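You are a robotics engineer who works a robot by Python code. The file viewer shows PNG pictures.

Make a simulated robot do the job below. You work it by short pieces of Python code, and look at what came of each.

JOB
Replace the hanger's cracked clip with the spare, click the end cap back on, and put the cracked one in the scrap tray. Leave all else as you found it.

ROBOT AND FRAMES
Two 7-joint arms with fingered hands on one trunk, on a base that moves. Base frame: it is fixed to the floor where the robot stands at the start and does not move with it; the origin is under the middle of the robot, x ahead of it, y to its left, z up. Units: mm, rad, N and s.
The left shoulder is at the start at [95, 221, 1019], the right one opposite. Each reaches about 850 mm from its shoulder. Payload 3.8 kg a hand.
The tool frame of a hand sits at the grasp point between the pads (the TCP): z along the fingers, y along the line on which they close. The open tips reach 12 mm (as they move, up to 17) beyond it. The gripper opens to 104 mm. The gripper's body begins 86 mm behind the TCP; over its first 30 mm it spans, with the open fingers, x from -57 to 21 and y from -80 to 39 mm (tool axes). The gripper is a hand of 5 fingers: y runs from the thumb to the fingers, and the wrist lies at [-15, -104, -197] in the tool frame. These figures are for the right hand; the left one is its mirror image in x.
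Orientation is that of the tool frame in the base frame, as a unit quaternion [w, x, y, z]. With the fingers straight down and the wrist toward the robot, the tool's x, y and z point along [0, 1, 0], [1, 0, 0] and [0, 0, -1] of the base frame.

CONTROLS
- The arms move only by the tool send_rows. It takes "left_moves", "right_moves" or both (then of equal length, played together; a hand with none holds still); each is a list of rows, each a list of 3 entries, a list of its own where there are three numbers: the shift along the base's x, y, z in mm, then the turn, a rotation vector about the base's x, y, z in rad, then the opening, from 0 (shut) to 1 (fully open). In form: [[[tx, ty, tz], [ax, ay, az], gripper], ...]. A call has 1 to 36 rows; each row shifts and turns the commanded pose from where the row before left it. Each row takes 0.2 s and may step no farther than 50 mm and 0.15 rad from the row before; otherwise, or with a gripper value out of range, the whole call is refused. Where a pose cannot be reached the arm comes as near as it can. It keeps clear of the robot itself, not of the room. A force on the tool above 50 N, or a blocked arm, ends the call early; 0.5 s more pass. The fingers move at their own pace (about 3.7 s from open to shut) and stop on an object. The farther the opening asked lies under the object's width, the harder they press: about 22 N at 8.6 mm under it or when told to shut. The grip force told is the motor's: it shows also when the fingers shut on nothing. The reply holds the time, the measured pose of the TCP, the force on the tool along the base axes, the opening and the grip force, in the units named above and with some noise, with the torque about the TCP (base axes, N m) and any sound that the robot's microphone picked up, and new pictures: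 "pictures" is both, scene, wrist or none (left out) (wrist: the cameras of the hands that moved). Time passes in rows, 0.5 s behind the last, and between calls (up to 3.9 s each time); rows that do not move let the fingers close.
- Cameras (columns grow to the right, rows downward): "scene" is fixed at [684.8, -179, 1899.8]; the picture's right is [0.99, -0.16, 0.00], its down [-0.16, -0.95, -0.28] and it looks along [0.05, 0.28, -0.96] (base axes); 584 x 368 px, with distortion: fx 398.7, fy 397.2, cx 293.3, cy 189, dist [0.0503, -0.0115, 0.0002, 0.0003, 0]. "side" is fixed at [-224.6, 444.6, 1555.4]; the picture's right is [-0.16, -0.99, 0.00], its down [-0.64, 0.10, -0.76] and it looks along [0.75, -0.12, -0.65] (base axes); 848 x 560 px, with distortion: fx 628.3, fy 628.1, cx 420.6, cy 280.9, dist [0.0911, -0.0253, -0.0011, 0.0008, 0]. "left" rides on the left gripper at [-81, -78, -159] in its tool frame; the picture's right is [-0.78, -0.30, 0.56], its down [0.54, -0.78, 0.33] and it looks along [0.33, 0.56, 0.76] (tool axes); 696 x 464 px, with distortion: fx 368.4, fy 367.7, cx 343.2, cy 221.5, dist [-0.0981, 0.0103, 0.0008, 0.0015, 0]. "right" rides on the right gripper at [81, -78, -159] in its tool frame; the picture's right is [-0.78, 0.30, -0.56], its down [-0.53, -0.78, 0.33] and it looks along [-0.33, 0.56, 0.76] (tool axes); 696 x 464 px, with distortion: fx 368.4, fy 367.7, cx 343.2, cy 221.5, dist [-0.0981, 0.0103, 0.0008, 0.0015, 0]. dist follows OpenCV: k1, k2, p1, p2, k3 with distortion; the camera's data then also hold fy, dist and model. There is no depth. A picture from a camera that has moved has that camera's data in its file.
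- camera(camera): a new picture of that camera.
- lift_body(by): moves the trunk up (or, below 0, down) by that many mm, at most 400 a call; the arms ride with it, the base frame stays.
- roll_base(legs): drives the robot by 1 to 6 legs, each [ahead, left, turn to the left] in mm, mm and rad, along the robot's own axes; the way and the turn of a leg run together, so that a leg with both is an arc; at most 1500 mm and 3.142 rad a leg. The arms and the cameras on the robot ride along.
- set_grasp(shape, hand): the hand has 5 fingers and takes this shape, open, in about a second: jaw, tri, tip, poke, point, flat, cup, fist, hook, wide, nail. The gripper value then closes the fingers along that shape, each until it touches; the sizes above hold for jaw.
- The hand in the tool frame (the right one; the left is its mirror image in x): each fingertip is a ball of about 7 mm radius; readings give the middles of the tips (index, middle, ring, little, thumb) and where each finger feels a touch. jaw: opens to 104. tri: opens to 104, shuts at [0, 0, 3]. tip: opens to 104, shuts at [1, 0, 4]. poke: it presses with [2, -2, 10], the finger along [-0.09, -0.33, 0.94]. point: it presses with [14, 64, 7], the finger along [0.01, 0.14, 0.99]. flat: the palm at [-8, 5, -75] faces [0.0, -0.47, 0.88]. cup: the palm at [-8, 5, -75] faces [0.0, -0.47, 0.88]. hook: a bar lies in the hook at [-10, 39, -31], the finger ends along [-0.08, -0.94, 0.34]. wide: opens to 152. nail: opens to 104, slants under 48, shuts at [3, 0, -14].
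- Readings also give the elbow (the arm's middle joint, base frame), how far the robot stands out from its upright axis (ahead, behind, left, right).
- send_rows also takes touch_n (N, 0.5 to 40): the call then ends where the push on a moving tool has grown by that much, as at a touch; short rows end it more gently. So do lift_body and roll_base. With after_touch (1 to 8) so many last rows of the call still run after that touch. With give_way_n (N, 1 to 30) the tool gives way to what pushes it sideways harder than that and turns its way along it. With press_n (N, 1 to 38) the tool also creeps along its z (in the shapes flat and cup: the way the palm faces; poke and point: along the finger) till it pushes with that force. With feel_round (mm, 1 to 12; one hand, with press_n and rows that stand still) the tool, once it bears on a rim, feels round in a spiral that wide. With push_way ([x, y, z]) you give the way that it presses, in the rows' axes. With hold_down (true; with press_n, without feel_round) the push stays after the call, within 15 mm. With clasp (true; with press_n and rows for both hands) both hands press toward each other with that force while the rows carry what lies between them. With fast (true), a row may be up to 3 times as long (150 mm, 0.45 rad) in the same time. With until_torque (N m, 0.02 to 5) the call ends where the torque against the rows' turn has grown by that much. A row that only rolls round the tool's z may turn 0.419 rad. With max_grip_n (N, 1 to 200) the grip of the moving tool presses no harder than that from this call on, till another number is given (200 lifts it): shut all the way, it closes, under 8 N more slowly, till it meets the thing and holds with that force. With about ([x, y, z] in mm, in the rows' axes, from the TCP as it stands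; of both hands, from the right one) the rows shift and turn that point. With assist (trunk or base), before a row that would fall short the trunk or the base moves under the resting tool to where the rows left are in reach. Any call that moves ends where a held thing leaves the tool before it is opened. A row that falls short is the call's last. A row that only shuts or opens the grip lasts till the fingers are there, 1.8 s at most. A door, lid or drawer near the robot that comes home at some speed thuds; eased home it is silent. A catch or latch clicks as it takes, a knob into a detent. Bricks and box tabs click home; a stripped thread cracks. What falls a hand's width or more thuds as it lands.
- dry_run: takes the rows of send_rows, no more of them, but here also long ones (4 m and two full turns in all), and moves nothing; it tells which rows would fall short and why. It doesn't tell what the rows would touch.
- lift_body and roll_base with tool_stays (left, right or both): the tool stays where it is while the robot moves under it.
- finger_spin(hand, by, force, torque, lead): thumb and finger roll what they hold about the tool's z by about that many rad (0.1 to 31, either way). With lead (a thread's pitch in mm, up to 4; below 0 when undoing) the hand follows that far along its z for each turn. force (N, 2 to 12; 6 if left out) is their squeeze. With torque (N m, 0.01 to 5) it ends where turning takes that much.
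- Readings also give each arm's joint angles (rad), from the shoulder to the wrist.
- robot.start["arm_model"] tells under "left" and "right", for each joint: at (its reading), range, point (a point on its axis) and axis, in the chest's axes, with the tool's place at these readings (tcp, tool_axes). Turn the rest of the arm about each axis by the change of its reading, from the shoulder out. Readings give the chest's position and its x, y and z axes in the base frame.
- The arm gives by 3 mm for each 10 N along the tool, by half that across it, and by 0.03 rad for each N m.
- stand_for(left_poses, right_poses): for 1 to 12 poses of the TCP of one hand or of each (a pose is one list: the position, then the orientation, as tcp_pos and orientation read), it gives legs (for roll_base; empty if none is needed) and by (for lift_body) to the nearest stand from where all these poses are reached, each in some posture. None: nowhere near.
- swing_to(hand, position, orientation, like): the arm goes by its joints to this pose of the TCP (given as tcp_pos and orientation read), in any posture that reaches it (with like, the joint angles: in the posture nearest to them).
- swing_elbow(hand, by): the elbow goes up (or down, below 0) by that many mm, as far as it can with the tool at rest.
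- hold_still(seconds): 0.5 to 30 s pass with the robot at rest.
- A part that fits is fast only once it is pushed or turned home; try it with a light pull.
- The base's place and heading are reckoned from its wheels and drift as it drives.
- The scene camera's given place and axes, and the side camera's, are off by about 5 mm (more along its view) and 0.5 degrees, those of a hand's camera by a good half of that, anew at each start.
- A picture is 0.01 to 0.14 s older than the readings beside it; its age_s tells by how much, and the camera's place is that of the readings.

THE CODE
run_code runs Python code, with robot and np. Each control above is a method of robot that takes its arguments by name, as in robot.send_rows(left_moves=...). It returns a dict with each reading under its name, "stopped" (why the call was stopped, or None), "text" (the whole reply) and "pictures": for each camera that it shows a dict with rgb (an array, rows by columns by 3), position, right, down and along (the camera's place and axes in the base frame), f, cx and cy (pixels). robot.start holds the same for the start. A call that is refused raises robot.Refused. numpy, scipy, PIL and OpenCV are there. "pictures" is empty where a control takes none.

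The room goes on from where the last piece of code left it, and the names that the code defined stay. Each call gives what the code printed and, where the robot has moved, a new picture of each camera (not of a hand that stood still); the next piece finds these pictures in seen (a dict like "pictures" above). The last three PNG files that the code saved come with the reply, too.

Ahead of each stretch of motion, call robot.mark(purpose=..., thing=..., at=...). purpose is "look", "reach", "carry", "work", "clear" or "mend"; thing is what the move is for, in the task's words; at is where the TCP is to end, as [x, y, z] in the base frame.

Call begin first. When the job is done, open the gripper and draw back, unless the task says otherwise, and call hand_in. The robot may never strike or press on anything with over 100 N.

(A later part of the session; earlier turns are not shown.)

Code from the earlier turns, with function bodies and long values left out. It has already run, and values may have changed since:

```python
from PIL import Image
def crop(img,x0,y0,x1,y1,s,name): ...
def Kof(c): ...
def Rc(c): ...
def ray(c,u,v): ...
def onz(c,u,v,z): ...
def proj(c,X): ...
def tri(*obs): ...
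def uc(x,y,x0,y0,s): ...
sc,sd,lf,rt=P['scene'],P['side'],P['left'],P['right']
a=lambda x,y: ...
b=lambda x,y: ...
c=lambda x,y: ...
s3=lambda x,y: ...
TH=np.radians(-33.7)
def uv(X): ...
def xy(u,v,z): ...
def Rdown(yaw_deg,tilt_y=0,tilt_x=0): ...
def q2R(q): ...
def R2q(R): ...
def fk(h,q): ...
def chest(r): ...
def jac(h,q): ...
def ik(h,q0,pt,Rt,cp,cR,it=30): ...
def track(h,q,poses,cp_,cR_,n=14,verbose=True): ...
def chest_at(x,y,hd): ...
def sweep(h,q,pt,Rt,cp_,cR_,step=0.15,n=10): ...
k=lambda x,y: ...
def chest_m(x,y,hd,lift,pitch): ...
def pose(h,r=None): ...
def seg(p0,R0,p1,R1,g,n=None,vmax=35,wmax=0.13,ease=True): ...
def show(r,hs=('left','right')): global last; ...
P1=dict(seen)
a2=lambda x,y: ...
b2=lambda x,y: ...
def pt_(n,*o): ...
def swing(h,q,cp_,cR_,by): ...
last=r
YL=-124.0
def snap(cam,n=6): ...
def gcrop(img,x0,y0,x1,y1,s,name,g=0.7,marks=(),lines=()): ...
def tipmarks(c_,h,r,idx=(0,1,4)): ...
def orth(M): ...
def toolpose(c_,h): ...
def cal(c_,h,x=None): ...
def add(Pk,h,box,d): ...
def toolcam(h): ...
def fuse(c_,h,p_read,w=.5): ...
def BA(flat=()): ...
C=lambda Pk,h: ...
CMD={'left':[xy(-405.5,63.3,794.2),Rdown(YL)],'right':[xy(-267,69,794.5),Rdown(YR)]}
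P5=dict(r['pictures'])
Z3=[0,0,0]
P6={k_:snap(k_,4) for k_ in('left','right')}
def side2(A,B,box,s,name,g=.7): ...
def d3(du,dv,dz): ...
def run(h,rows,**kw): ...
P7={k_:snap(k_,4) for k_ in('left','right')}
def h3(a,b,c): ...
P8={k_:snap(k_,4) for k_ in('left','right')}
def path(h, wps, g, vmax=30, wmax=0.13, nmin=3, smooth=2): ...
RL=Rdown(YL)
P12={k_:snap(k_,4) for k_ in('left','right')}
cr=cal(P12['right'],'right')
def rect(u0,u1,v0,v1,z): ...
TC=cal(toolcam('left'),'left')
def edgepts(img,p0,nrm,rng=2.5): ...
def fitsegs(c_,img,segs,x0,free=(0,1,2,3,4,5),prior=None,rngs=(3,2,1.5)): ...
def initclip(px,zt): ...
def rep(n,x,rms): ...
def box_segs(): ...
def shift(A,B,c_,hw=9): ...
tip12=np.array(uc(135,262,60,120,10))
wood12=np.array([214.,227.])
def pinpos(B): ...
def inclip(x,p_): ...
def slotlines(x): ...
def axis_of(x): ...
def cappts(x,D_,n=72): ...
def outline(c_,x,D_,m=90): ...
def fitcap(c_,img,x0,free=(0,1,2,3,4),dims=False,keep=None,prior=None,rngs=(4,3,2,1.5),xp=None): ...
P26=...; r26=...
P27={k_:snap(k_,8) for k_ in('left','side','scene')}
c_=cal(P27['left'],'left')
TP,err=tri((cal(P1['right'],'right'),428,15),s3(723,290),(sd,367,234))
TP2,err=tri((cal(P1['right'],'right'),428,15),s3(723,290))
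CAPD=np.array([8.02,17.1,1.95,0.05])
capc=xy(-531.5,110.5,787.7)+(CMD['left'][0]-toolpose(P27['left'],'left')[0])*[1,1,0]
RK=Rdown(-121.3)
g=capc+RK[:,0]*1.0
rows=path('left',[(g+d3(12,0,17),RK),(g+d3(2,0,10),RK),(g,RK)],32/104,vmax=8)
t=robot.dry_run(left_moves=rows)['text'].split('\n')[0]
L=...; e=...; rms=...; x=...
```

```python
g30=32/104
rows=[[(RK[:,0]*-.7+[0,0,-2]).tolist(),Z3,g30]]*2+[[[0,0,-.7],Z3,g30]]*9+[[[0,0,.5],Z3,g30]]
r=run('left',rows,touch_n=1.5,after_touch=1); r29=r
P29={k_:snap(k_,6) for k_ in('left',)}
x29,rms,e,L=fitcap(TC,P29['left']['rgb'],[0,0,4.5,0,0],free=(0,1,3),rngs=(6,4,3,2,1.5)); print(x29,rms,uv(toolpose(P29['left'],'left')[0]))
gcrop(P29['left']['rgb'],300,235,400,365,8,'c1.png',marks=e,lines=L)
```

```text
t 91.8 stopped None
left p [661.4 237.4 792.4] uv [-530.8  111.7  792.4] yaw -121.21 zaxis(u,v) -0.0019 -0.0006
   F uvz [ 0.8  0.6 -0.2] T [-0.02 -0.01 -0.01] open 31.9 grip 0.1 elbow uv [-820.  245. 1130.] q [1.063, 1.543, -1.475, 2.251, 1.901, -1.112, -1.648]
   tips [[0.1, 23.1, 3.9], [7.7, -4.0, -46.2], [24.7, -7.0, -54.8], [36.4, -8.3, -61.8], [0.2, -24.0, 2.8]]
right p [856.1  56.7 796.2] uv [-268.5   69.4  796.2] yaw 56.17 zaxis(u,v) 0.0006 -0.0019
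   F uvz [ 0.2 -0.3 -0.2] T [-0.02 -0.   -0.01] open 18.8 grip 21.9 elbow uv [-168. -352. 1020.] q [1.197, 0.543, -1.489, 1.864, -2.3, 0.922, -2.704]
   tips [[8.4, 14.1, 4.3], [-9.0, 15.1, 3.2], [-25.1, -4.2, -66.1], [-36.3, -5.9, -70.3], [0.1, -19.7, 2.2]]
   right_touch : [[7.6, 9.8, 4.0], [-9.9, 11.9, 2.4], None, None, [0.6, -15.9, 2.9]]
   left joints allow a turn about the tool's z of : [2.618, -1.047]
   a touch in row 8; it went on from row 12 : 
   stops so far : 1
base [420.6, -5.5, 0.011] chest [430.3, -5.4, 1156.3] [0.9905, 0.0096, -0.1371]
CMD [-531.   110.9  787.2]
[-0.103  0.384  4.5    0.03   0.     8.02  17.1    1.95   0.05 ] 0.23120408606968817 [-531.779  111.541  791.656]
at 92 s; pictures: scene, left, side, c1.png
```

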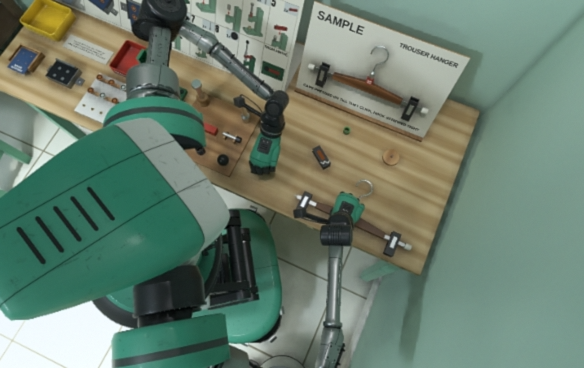

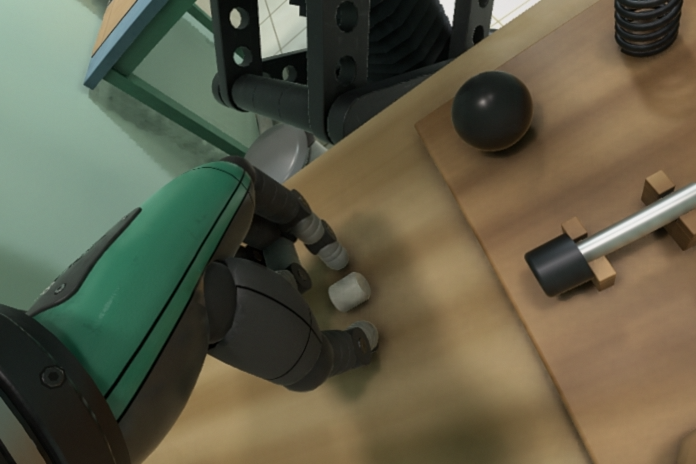

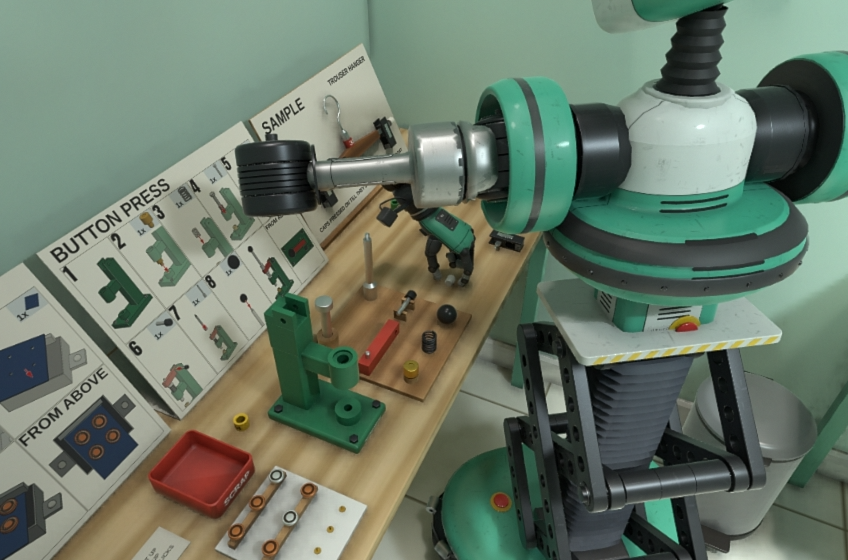

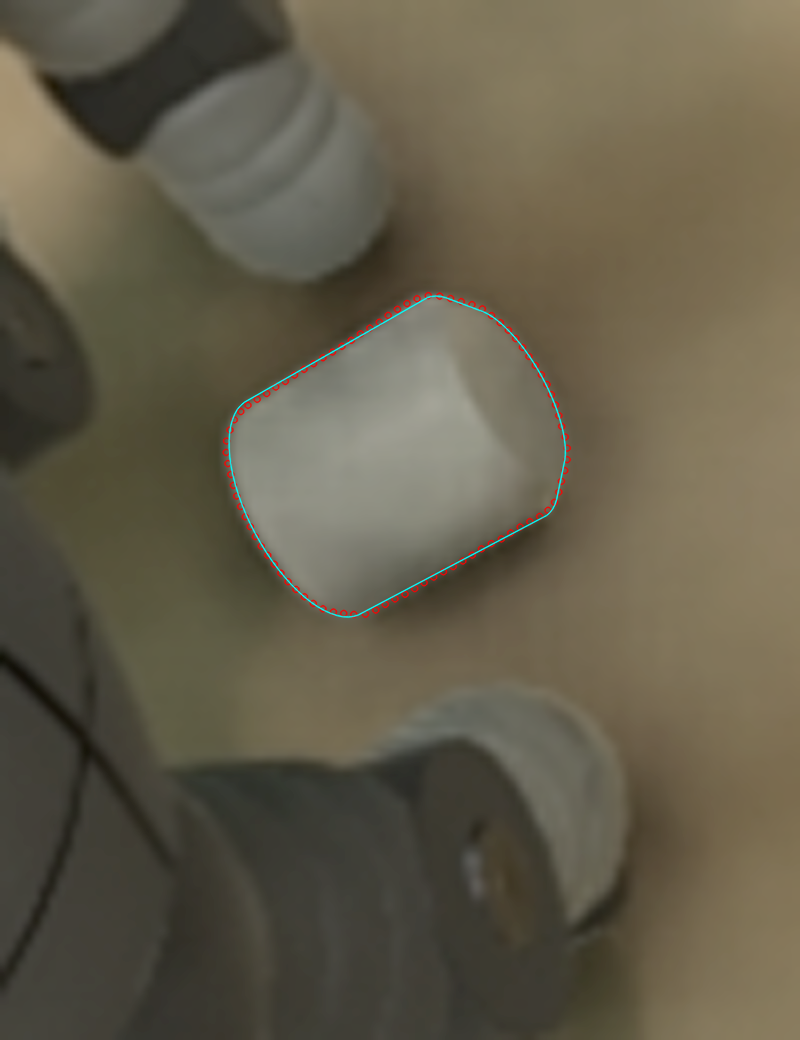

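```python
CMD['left']=[(np.array(r29['left_tcp_pos'])+toolpose(P29['left'],'left')[0])/2,RK]
r=run('left',[[Z3,Z3,0.0]]*6,max_grip_n=14); r30=r
P30={k_:snap(k_,6) for k_ in('left',)}
side2(P29['left'],P30['left'],(300,235,400,365),8,'c1.png')
side2(P7['left'],P8['left'],(300,235,400,365),8,'c2.png')
```

```text
t 94.2 stopped None
left p [661.7 237.3 792.4] uv [-530.5  111.8  792.4] yaw -121.21 zaxis(u,v) -0.0019 -0.0006
   F uvz [-0.9  0.3 -1.2] T [ 0.01 -0.01  0.03] open 9.6 grip 14.1 elbow uv [-820.  245. 1130.] q [1.063, 1.541, -1.475, 2.251, 1.901, -1.112, -1.648]
   tips [[-1.2, 11.8, 4.2], [8.5, -1.8, -59.2], [25.0, -5.8, -65.1], [36.5, -6.7, -69.6], [0.2, -13.2, 2.7]]
right p [856.1  56.6 796.2] uv [-268.5   69.3  796.2] yaw 56.17 zaxis(u,v) 0.0006 -0.0019
   F uvz [-0.6 -0.7 -1. ] T [-0.03 -0.02  0.  ] open 18.8 grip 22.1 elbow uv [-168. -352. 1020.] q [1.197, 0.543, -1.489, 1.864, -2.3, 0.922, -2.704]
   tips [[8.4, 14.1, 4.3], [-9.0, 15.1, 3.2], [-25.1, -4.2, -66.1], [-36.3, -5.9, -70.3], [0.1, -19.7, 2.2]]
   left_mean force : [0.09, -0.07, 0.06]
   left_touch : [[-1.1, 7.0, 4.3], None, None, None, [-1.1, -7.8, 2.6]]
   right_mean force : [0.01, 0.0, 0.08]
   right_touch : [[7.8, 10.0, 3.9], [-10.5, 11.6, 3.3], None, None, [-0.5, -15.3, 2.8]]
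   left joints allow a turn about the tool's z of : [2.618, -1.047]
   stops so far : 1
base [420.6, -5.5, 0.011] chest [430.2, -5.4, 1156.3] [0.9905, 0.0095, -0.137]
CMD [-531.3  111.6  792. ]
at 94 s; pictures: scene, left, side, c1.png, c2.png
```

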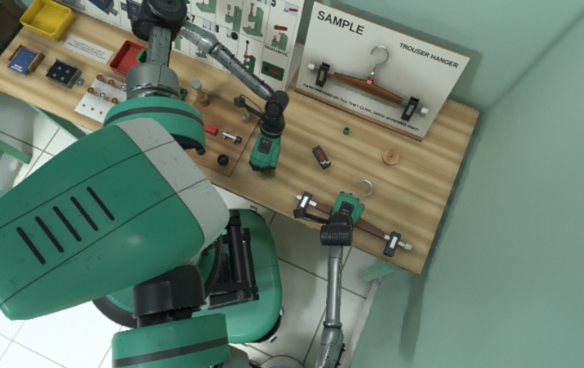

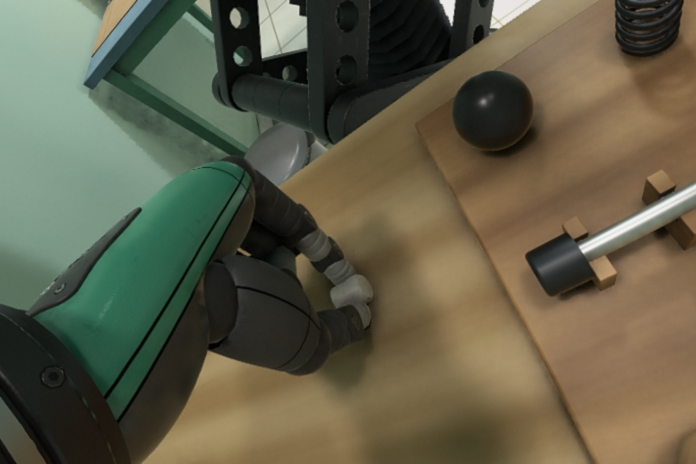

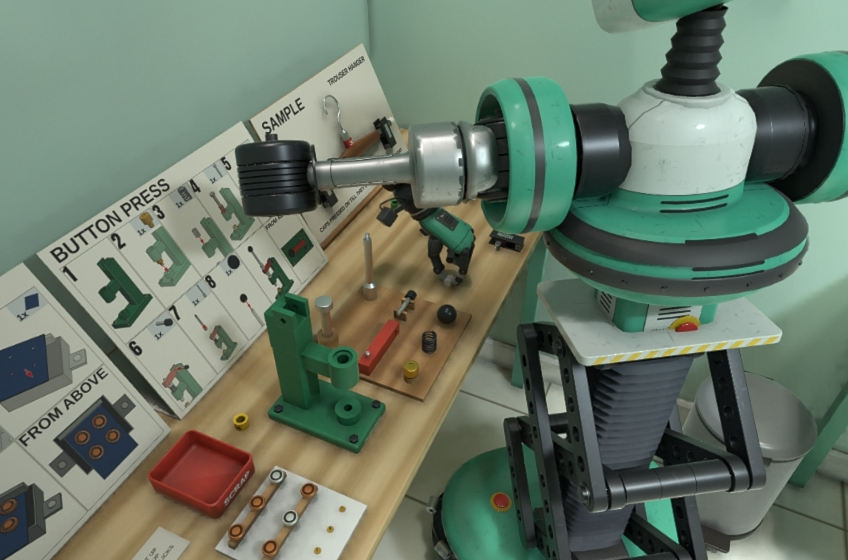

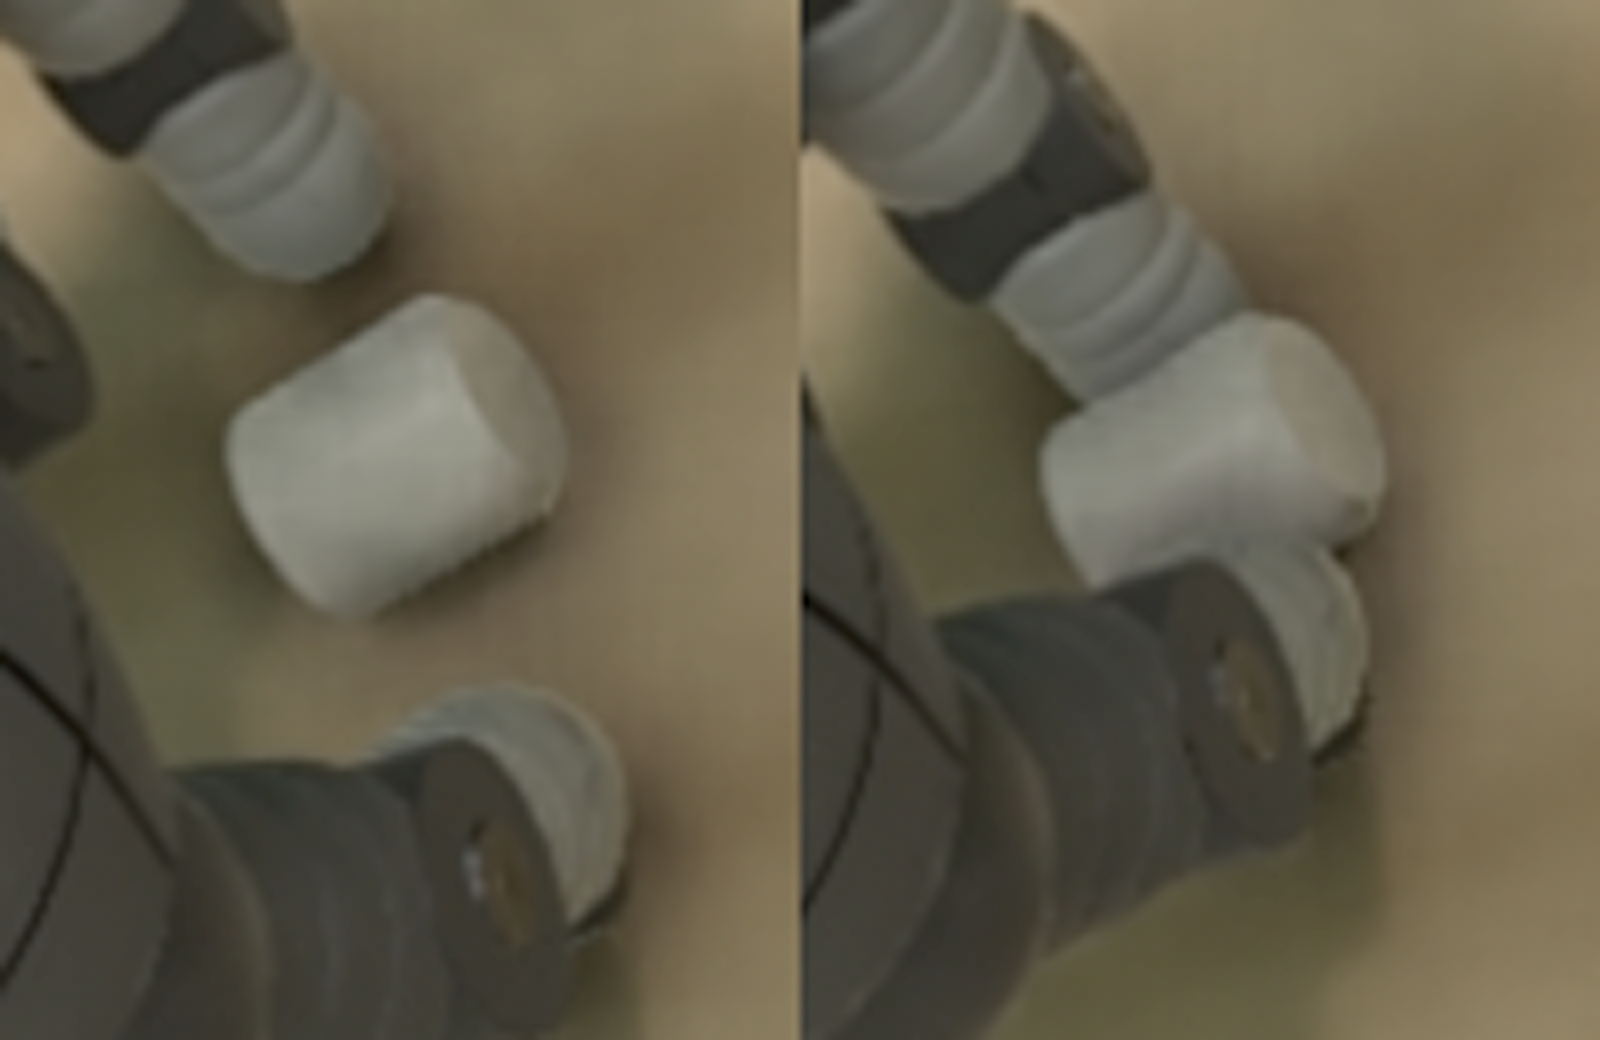

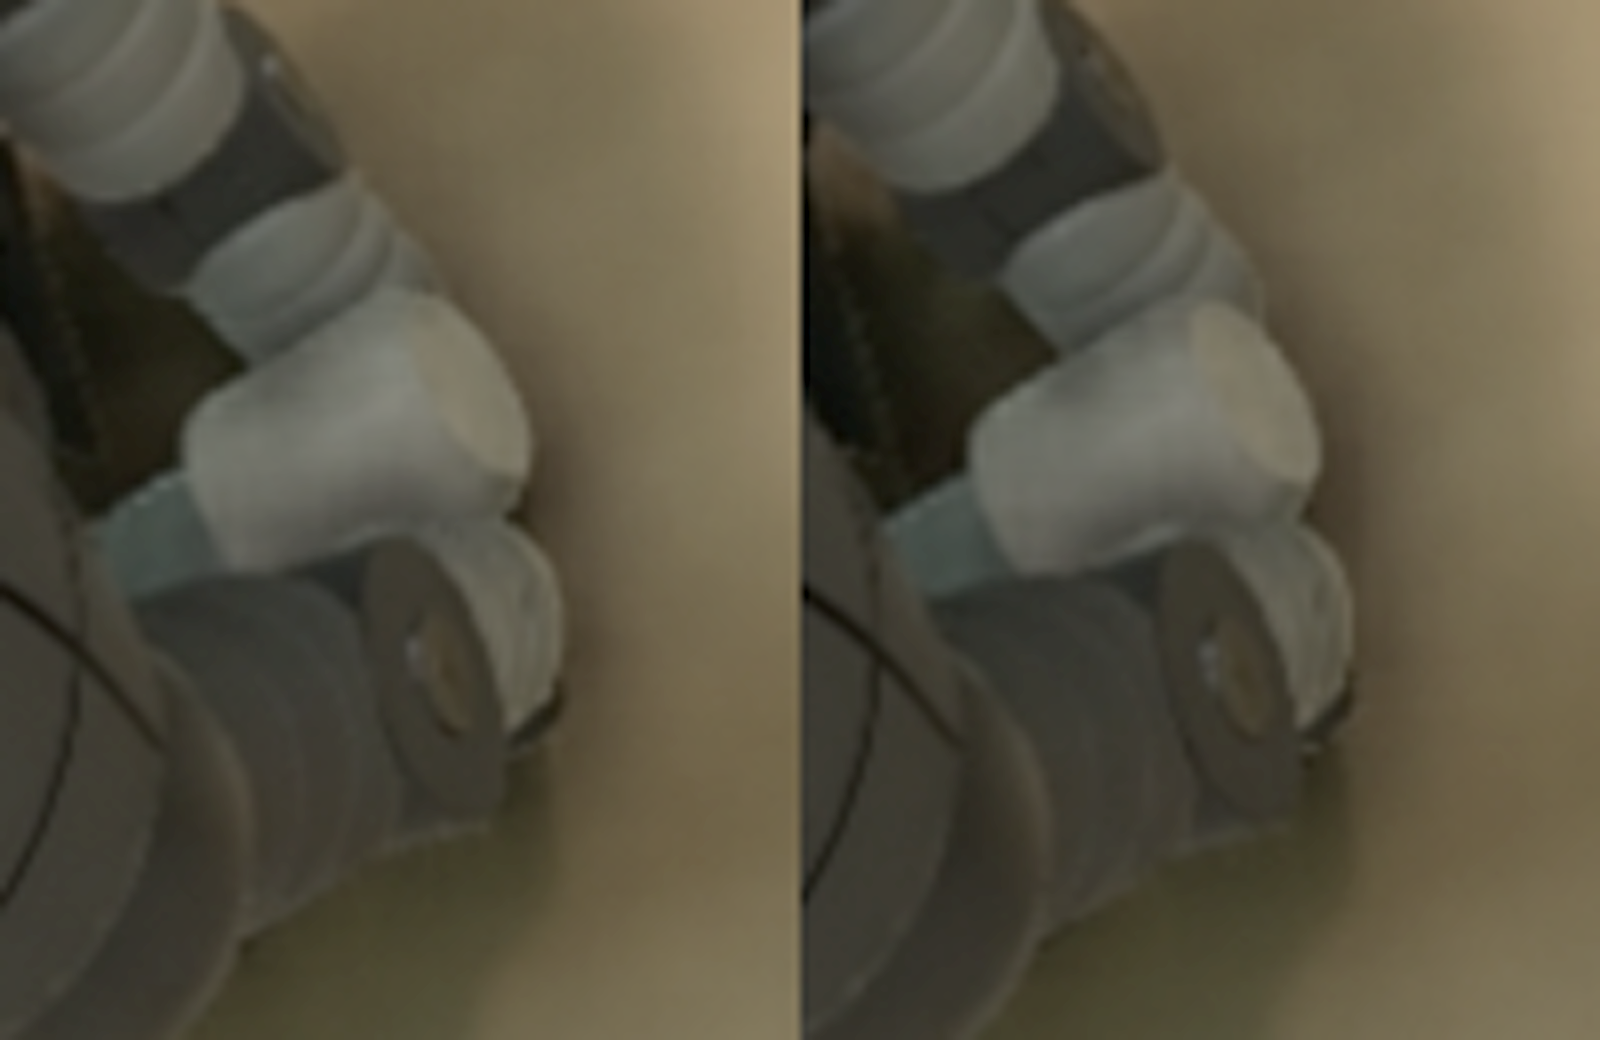

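```python
P30['right']=snap('right',6); y=pinpos(P30['right']); pinR=uv(onz(cr,*tip12,790.3)+d3(y[0],y[1],y[3]))
def keepcap(p0,n_):
    ang=np.degrees(np.arctan2(n_[:,1],n_[:,0])); return ~((ang>25)&(ang<145))
x30,rms,e,L=fitcap(TC,P30['left']['rgb'],[-.4,-.7,4.5,0,0],free=(0,1,3,4),keep=keepcap,rngs=(3,2,1.5)); print(x30[:3],np.degrees(x30[3:5]),rms)
for n,Pk in(('7',P7),('8',P8)):
    x,rms,_,_=fitcap(TC,Pk['left']['rgb'],[1.4,0,3,0,0],free=(0,1,3,4),keep=keepcap,rngs=(3,2,1.5)); print(n,x[:3],np.degrees(x[3:5]),rms)
gcrop(P30['left']['rgb'],315,255,390,330,12,'c2.png',marks=e,lines=L)
RI=Rdown(YL-0.3); tg=xy(-404.6-4-8.55+.4,pinR[1]+1.8-0.7,794.6); print(uv(tg))
robot.mark(purpose="carry",thing="end cap",at=tg.tolist())
r=run('left',path('left',[(CMD['left'][0]+d3(3,0,10),RK),(xy(-440,72,806),RI),(tg+d3(-5,0,3),RI),(tg,RI)],0.0,vmax=16)); r31=r
P31={k_:snap(k_,8) for k_ in('left','right')}
x31,rms,e,L=fitcap(TC,P31['left']['rgb'],x30[:5],free=(0,1,3,4),keep=keepcap,rngs=(3,2,1.5)); print(x31[:3],np.degrees(x31[3:5]),rms,uv(toolpose(P31['left'],'left')[0]))
gcrop(P31['left']['rgb'],295,255,385,335,12,'c1.png',g=.6,lines=L+[proj(TC,[x31[:3]+s*np.array([1.,0,0]) for s in(8.5,30)])])
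Image.fromarray(P31['right']['rgb']).save('c3.png')
```

```text
du,dv_tip,dv_wood,dz [-0.181  2.659  1.254  0.242] cc 0.98 0.997 tip [-404.837   64.758  790.542]
[-0.4 -0.7  4.5] [0. 0.] 0.8999919723860347
7 [1.794 1.632 3.   ] [3.156 5.425] 0.4260185961288232
8 [2.74  1.733 3.   ] [6.009 8.321] 0.5080594157313456
[-416.75    65.858  794.6  ]
t 96.7 stopped None
left p [730.8 134.3 793.5] uv [-415.8   64.4  793.5] yaw -123.97 zaxis(u,v) -0.0025 0.0013
   F uvz [0.1 0.1 0.2] T [ 0.    0.   -0.01] open 9.6 grip 14.2 elbow uv [-704.  269. 1066.] q [1.122, 1.087, -1.412, 2.066, 1.801, -1.189, -1.363]
   tips [[-1.2, 11.8, 4.2], [8.5, -1.8, -59.2], [25.3, -5.4, -65.0], [38.0, -4.3, -70.1], [0.2, -13.2, 2.7]]
right p [856.1  56.7 796.2] uv [-268.5   69.4  796.2] yaw 56.17 zaxis(u,v) 0.0006 -0.0019
   F uvz [0.  0.1 0.4] T [0.01 0.03 0.  ] open 18.8 grip 22.6 elbow uv [-168. -352. 1020.] q [1.197, 0.541, -1.489, 1.864, -2.3, 0.922, -2.702]
   tips [[8.4, 14.1, 4.3], [-9.0, 15.1, 3.2], [-25.1, -4.2, -66.1], [-36.3, -5.9, -70.3], [0.1, -19.7, 2.2]]
   left_touch : [[-0.7, 6.6, 4.4], None, None, None, [-0.9, -7.9, 3.2]]
   right_touch : [[8.2, 9.5, 3.7], [-9.7, 12.2, 3.0], None, None, [0.5, -15.7, 3.1]]
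   left joints allow a turn about the tool's z of : [2.618, -1.396]
   stops so far : 1
base [420.6, -5.5, 0.011] chest [430.2, -5.4, 1156.3] [0.9905, 0.0096, -0.137]
CMD [-416.8   65.9  794.6]
[-0.4 -0.7  4.5] [0. 0.] 0.9272741131052152 [-415.976   63.257  794.717]
at 97 s; pictures: scene, left, side, c2.png, c1.png, c3.png
```

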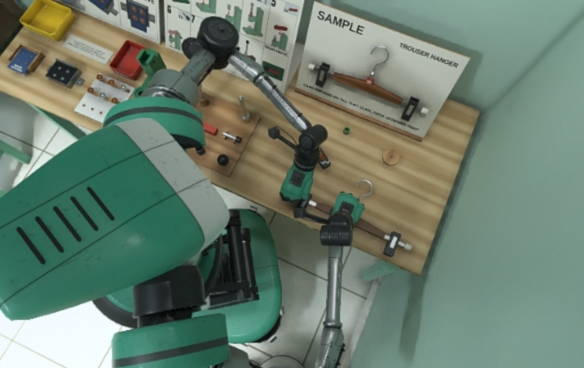

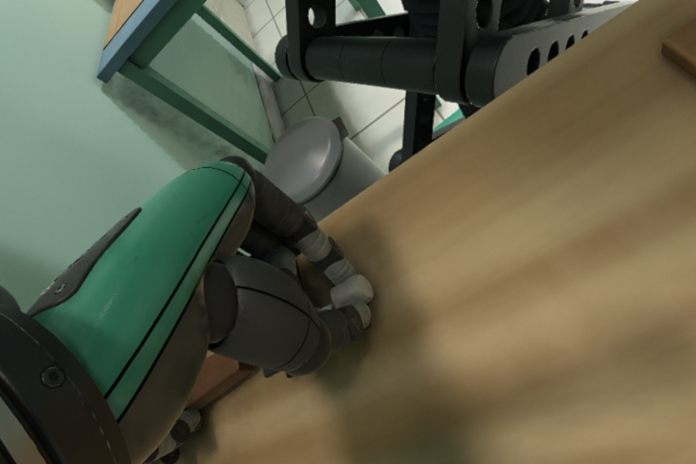

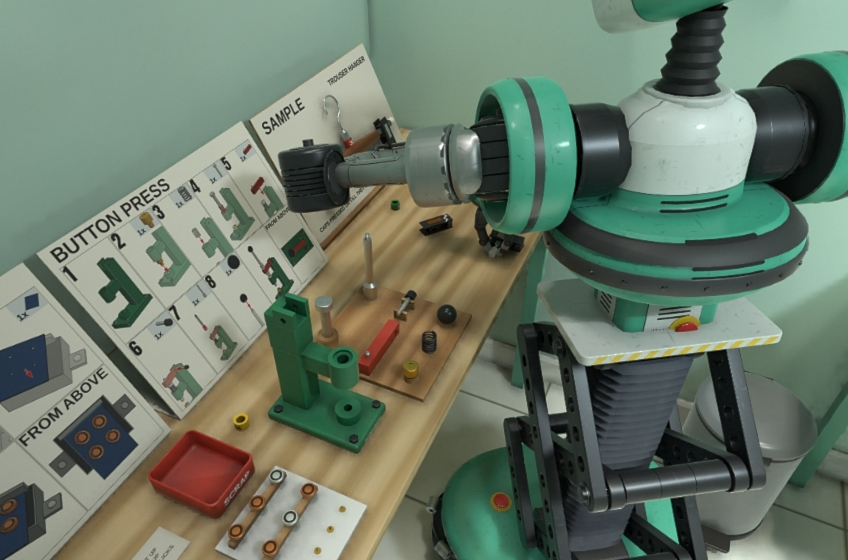

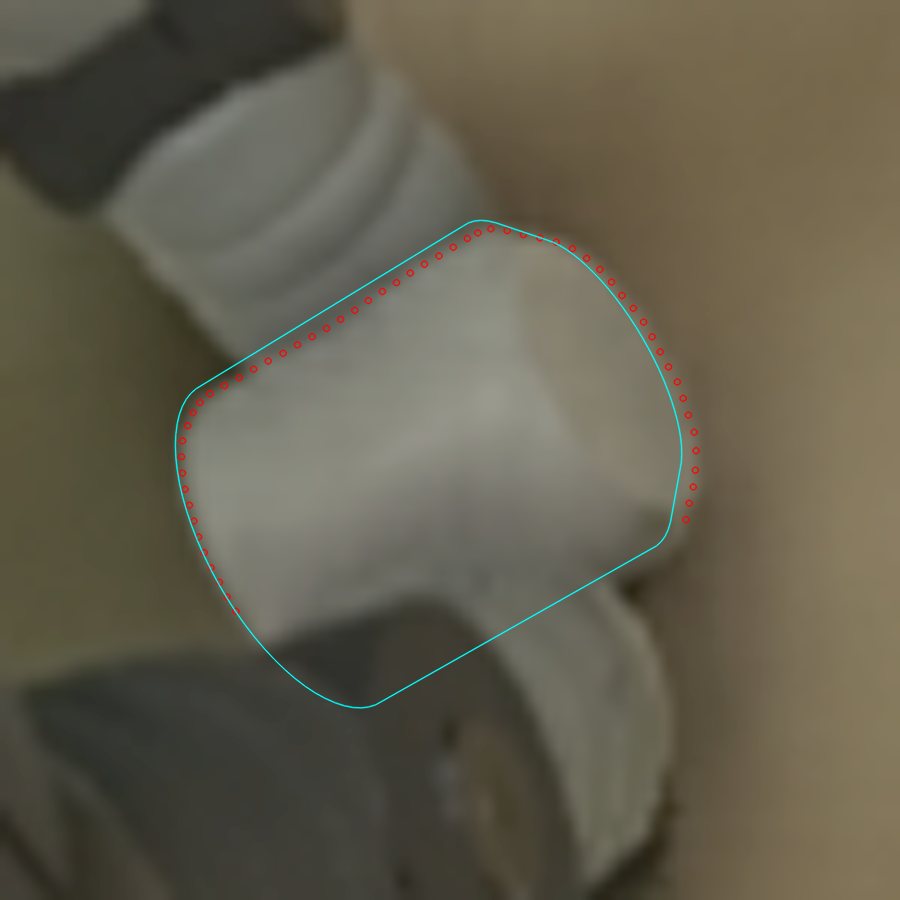

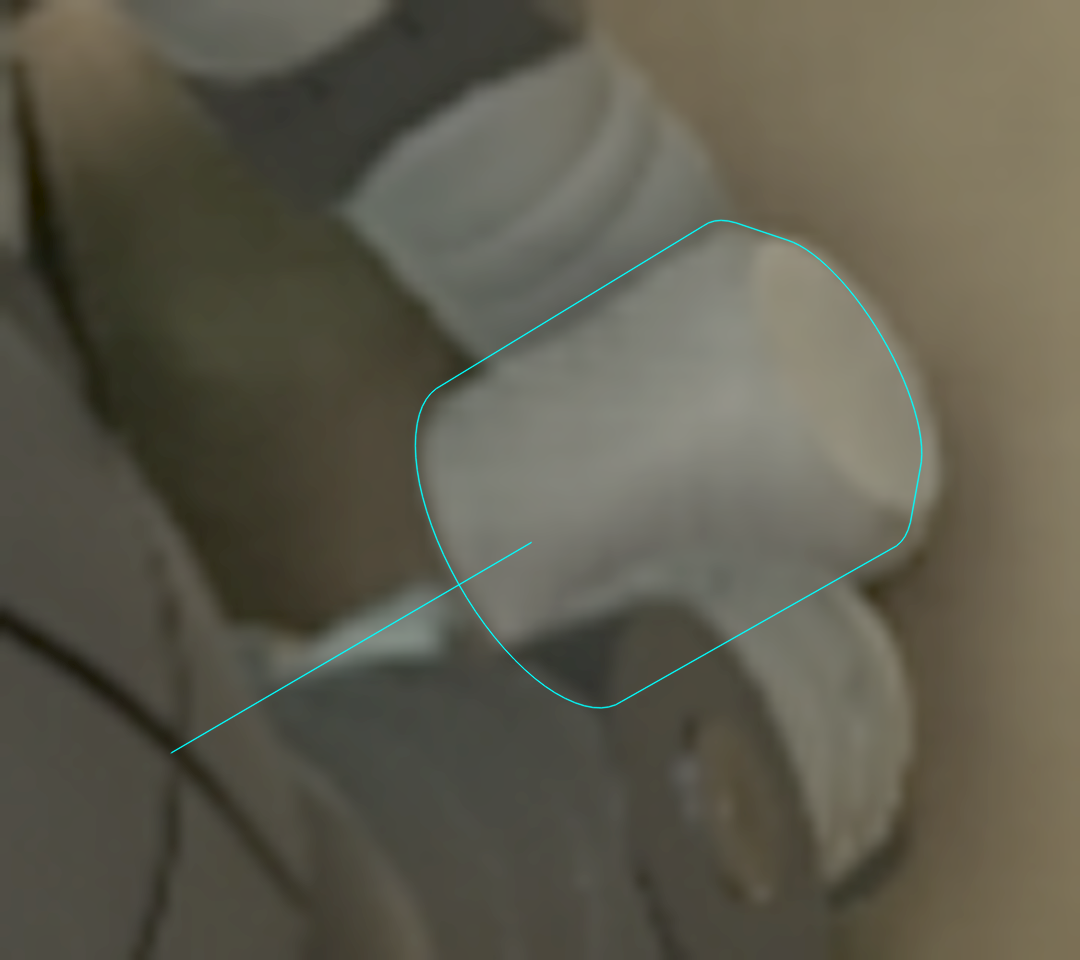

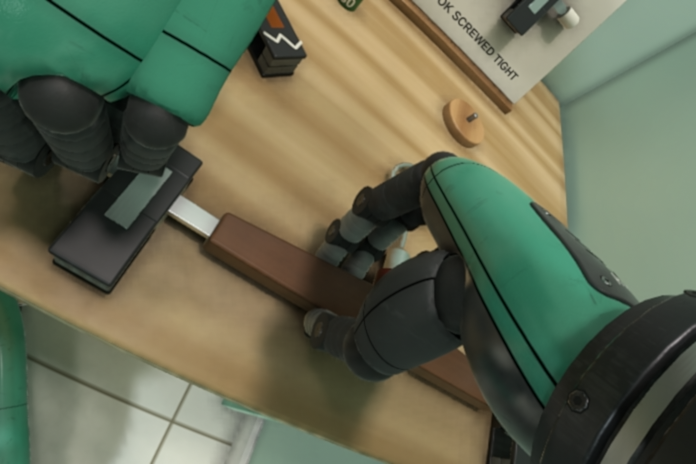

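```python
def fitcap(c_,img,x0,free=(0,1,2,3,4),keep=None,rngs=(4,3,2,1.5)):
    x=np.array(x0,float); free=list(free); st=np.array([.05,.05,.05,.01,.01])
    for rg in rngs:
        p0,n_,H=outline(c_,x,CAPD)
        if keep is not None: m=keep(p0,n_); p0,n_=p0[m],n_[m]
        e,w=edgepts(img,p0,n_,rg); f=lambda xx:(proj(c_,cappts(xx,CAPD))@n_.T).max(0)-(e*n_).sum(1)
        for it in range(6):
            r0=f(x); J=np.array([(f(x+np.eye(5)[i]*st[i])-f(x-np.eye(5)[i]*st[i]))/(2*st[i]) for i in free]).T
            W=1/np.sqrt(1+(r0/.3)**2); x[free]-=np.linalg.lstsq(J*W[:,None],r0*W,rcond=None)[0]
    return x,np.sqrt(np.mean(f(x)**2)),e,[outline(c_,x,CAPD)[2]]
for n,Pk in(('29',P29),('30',P30),('31',P31)):
    x31,rms,e,L=fitcap(TC,Pk['left']['rgb'],[-.6,-.5,4.5,0,0],free=(0,1,3,4),keep=keepcap); print(n,x31[:3],np.degrees(x31[3:5]),rms)
print('mouth',x31[:3]+8.55*axis_of(x31),'pin upper edge',[onz(TC,*uc(*p_,295,255,12),4.1) for p_ in[(320,640),(420,587)]])
robot.mark(purpose="work",thing="end cap",at=xy(-403,64,794).tolist())
r=run('left',[[h3(1,0,0),Z3,0.0]]*9,touch_n=2.2); r32=r
P32={k_:snap(k_,8) for k_ in('left','right')}
x32,rms,e,L=fitcap(TC,P32['left']['rgb'],x31,free=(0,1,3,4),keep=keepcap); print(x32[:3],np.degrees(x32[3:5]),rms,uv(toolpose(P32['left'],'left')[0]))
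gcrop(P32['left']['rgb'],295,255,385,335,12,'c1.png',g=.6,lines=L+[proj(TC,[x32[:3]+s*np.array([1.,0,0]) for s in(8.5,30)])])
side2(P31['right'],P32['right'],(20,100,260,300),4,'c2.png')
print(shift(P31['right']['rgb'],P32['right']['rgb'],wood12,14))
```

```text
29 [-0.086  0.415  4.5  ] [0.27  2.059] 0.12396622198789743
30 [-0.832 -1.386  4.5  ] [2.645 3.402] 0.27771415259839305
31 [-0.894 -1.413  4.5  ] [2.776 3.367] 0.2544167117269552
mouth [ 7.632 -1.     5.002] pin upper edge [array([19.849,  0.202,  4.1  ]), array([14.001, -0.042,  4.1  ])]
t 98.8 stopped None
left p [739.  131.3 794.5] uv [-407.3   66.5  794.5] yaw -124.30 zaxis(u,v) -0.0011 0.0038
   F uvz [ 0.4 -0.1 -0.2] T [-0.03  0.03  0.  ] open 9.5 grip 14.1 elbow uv [-696.  266. 1062.] q [1.129, 1.059, -1.405, 2.033, 1.806, -1.204, -1.372]
   tips [[-1.2, 11.8, 4.2], [8.5, -1.8, -59.2], [24.8, -4.2, -64.8], [38.0, -4.3, -70.1], [-0.7, -13.1, 2.7]]
right p [856.1  56.6 796. ] uv [-268.5   69.3  796. ] yaw 56.17 zaxis(u,v) 0.0006 -0.0019
   F uvz [ 0.4 -0.6  0.1] T [-0.03  0.01 -0.02] open 18.8 grip 22.3 elbow uv [-168. -352. 1020.] q [1.197, 0.543, -1.489, 1.864, -2.3, 0.922, -2.702]
   tips [[8.4, 14.1, 4.3], [-9.0, 15.1, 3.2], [-25.1, -4.2, -66.1], [-36.3, -5.9, -70.3], [0.1, -19.7, 2.2]]
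   left_touch : [[-0.8, 7.4, 4.4], None, None, None, [-0.9, -7.5, 2.8]]
   right_touch : [[7.5, 9.4, 3.5], [-9.9, 12.3, 3.4], None, None, [-0.1, -16.6, 2.5]]
   left joints allow a turn about the tool's z of : [1.571, -1.571]
   stops so far : 1
base [420.6, -5.5, 0.011] chest [430.3, -5.4, 1156.3] [0.9905, 0.0095, -0.1371]
CMD [-407.8   65.8  794.6]
[-1.304 -1.281  4.5  ] [0.712 1.511] 0.25718750512339705 [-406.436   67.386  794.97 ]
(array([-0.031, -0.404], dtype=float32), 0.9994289139069578)
at 99 s; pictures: scene, left, side, c1.png, c2.png
```

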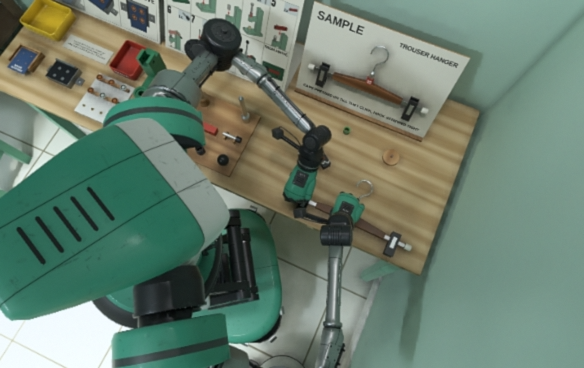

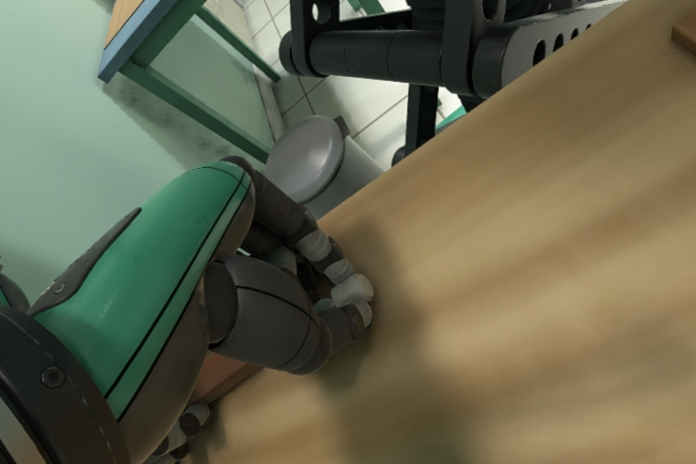

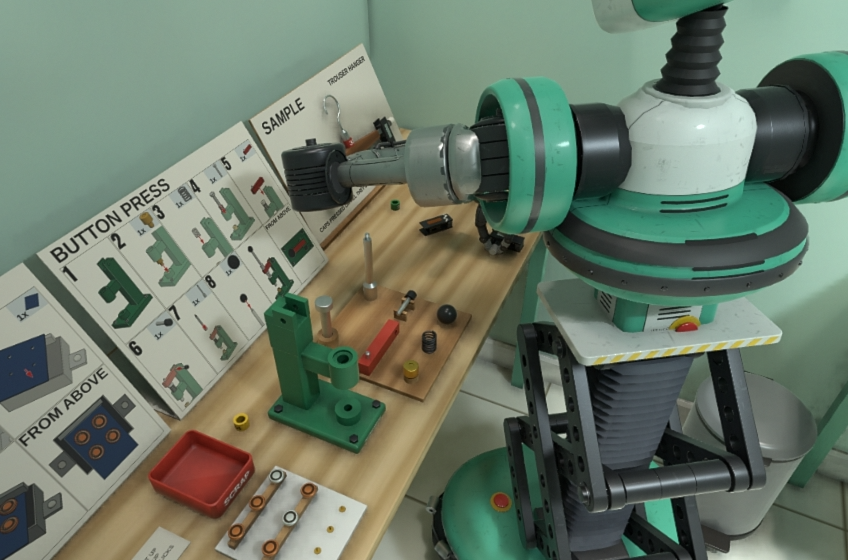

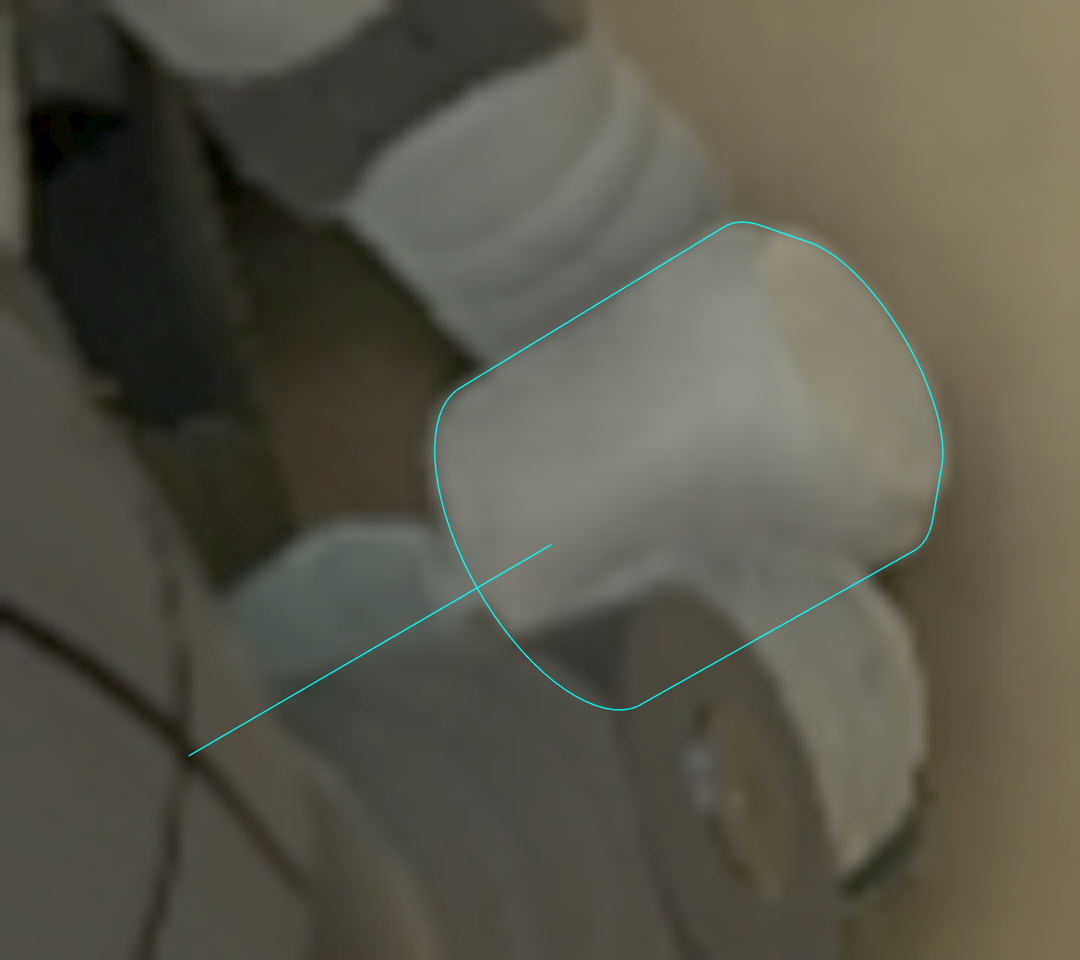

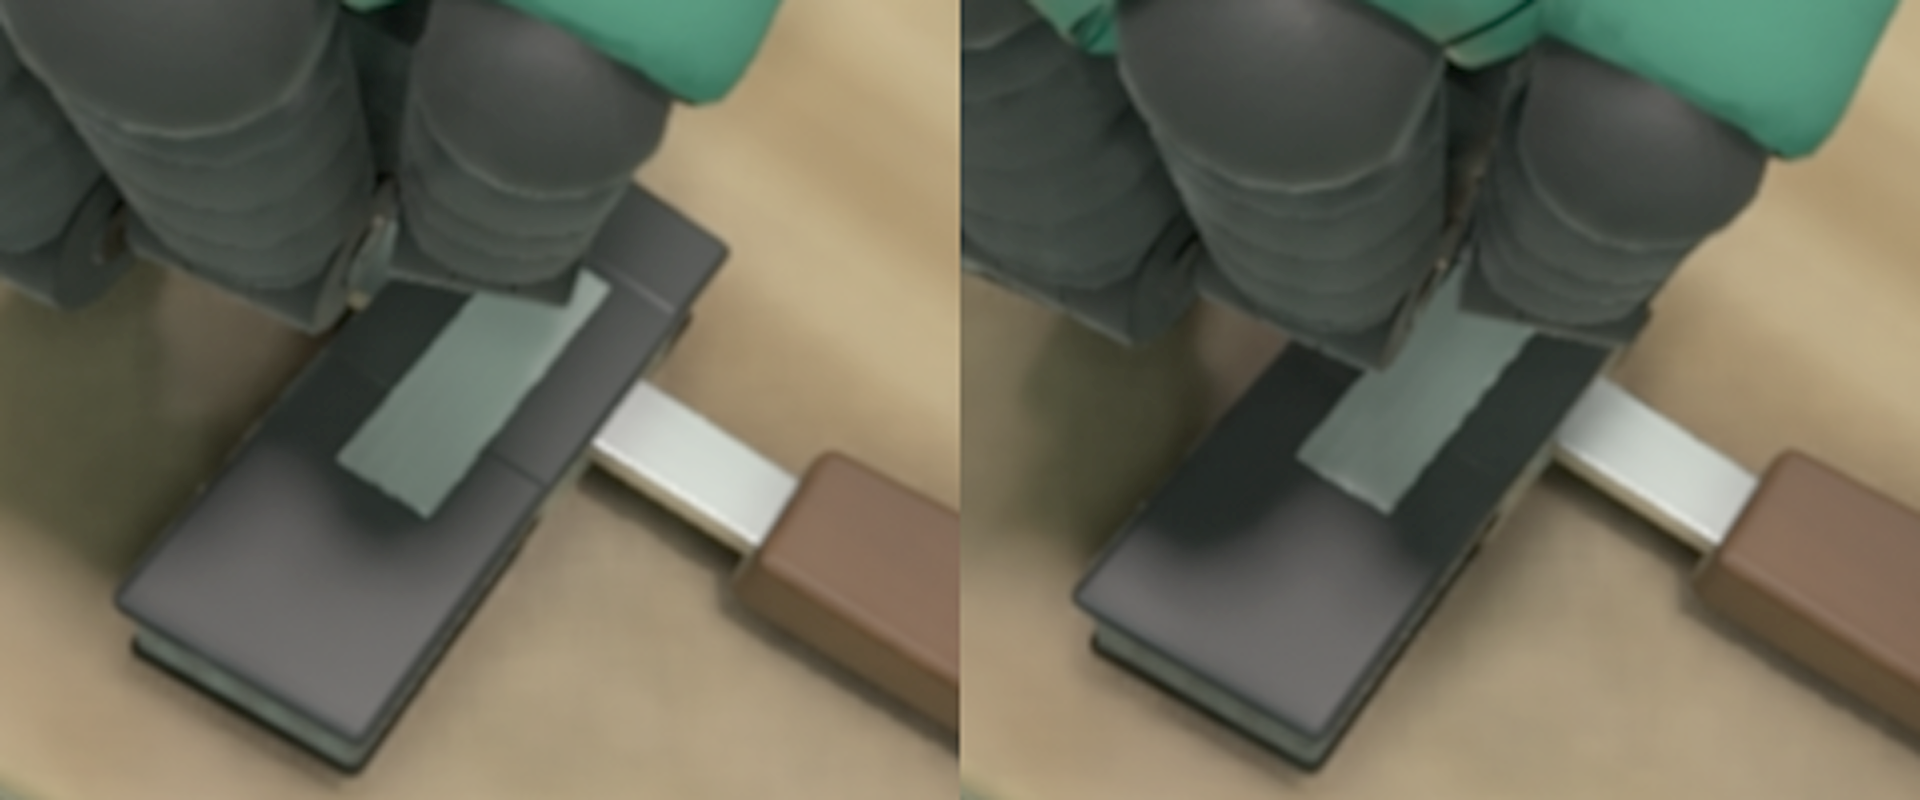

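```python
def capview(prev,name='c1.png'):
    Pk={k_:snap(k_,6) for k_ in('left','right')}
    x,rms,e,L=fitcap(TC,Pk['left']['rgb'],x32,free=(0,1,3,4),keep=keepcap); print(x[:3],np.degrees(x[3:5]),rms,uv(toolpose(Pk['left'],'left')[0]))
    side2(prev['left'],Pk['left'],(295,255,385,335),10,name,g=.6); side2(prev['right'],Pk['right'],(20,100,420,380),2,'c2.png'); return Pk
r=run('left',[[h3(1,0,0),Z3,0.0]]*9,touch_n=10); r33=r
P33=capview(P32)
```

```text
t 101.0 stopped None
left p [744.7 125.3 795.6] uv [-399.3   64.6  795.6] yaw -124.44 zaxis(u,v) -0.0044 0.0008
   F uvz [-3.7 -0.3  0.5] T [-0.03  0.01 -0.06] open 9.5 grip 14.4 elbow uv [-688.  265. 1060.] q [1.164, 1.035, -1.436, 2.012, 1.819, -1.199, -1.368]
   tips [[-1.2, 11.8, 4.2], [8.5, -1.8, -59.2], [24.8, -4.2, -64.8], [38.0, -4.3, -70.1], [-0.7, -13.1, 2.7]]
right p [857.7  54.8 794. ] uv [-266.1   68.7  794. ] yaw 56.03 zaxis(u,v) 0.0031 -0.0033
   F uvz [ 4.3  1.1 -0.3] T [-0.01  0.01 -0.02] open 18.9 grip 22.6 elbow uv [-168. -352. 1020.] q [1.199, 0.543, -1.489, 1.862, -2.3, 0.922, -2.704]
   tips [[8.4, 14.1, 4.3], [-8.5, 16.4, 2.7], [-25.1, -4.2, -66.1], [-36.3, -5.9, -70.3], [-1.3, -20.4, 2.1]]
   left_touch : [[-1.1, 7.1, 4.3], None, None, None, [-1.7, -7.4, 2.8]]
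   right_touch : [[6.8, 9.9, 3.7], [-8.4, 11.6, 2.5], None, None, [-0.8, -15.2, 1.7]]
   left joints allow a turn about the tool's z of : [1.571, -1.571]
   heard : snap
   stops so far : 1
base [420.6, -5.5, 0.011] chest [430.3, -5.4, 1155.9] [0.9905, 0.0095, -0.1374]
CMD [-398.8   65.8  794.6]
[-1.933 -1.145  4.5  ] [2.178 1.919] 0.29715853033507744 [-399.131   64.365  794.996]
at 101 s; pictures: scene, left, side, c1.png, c2.png
```

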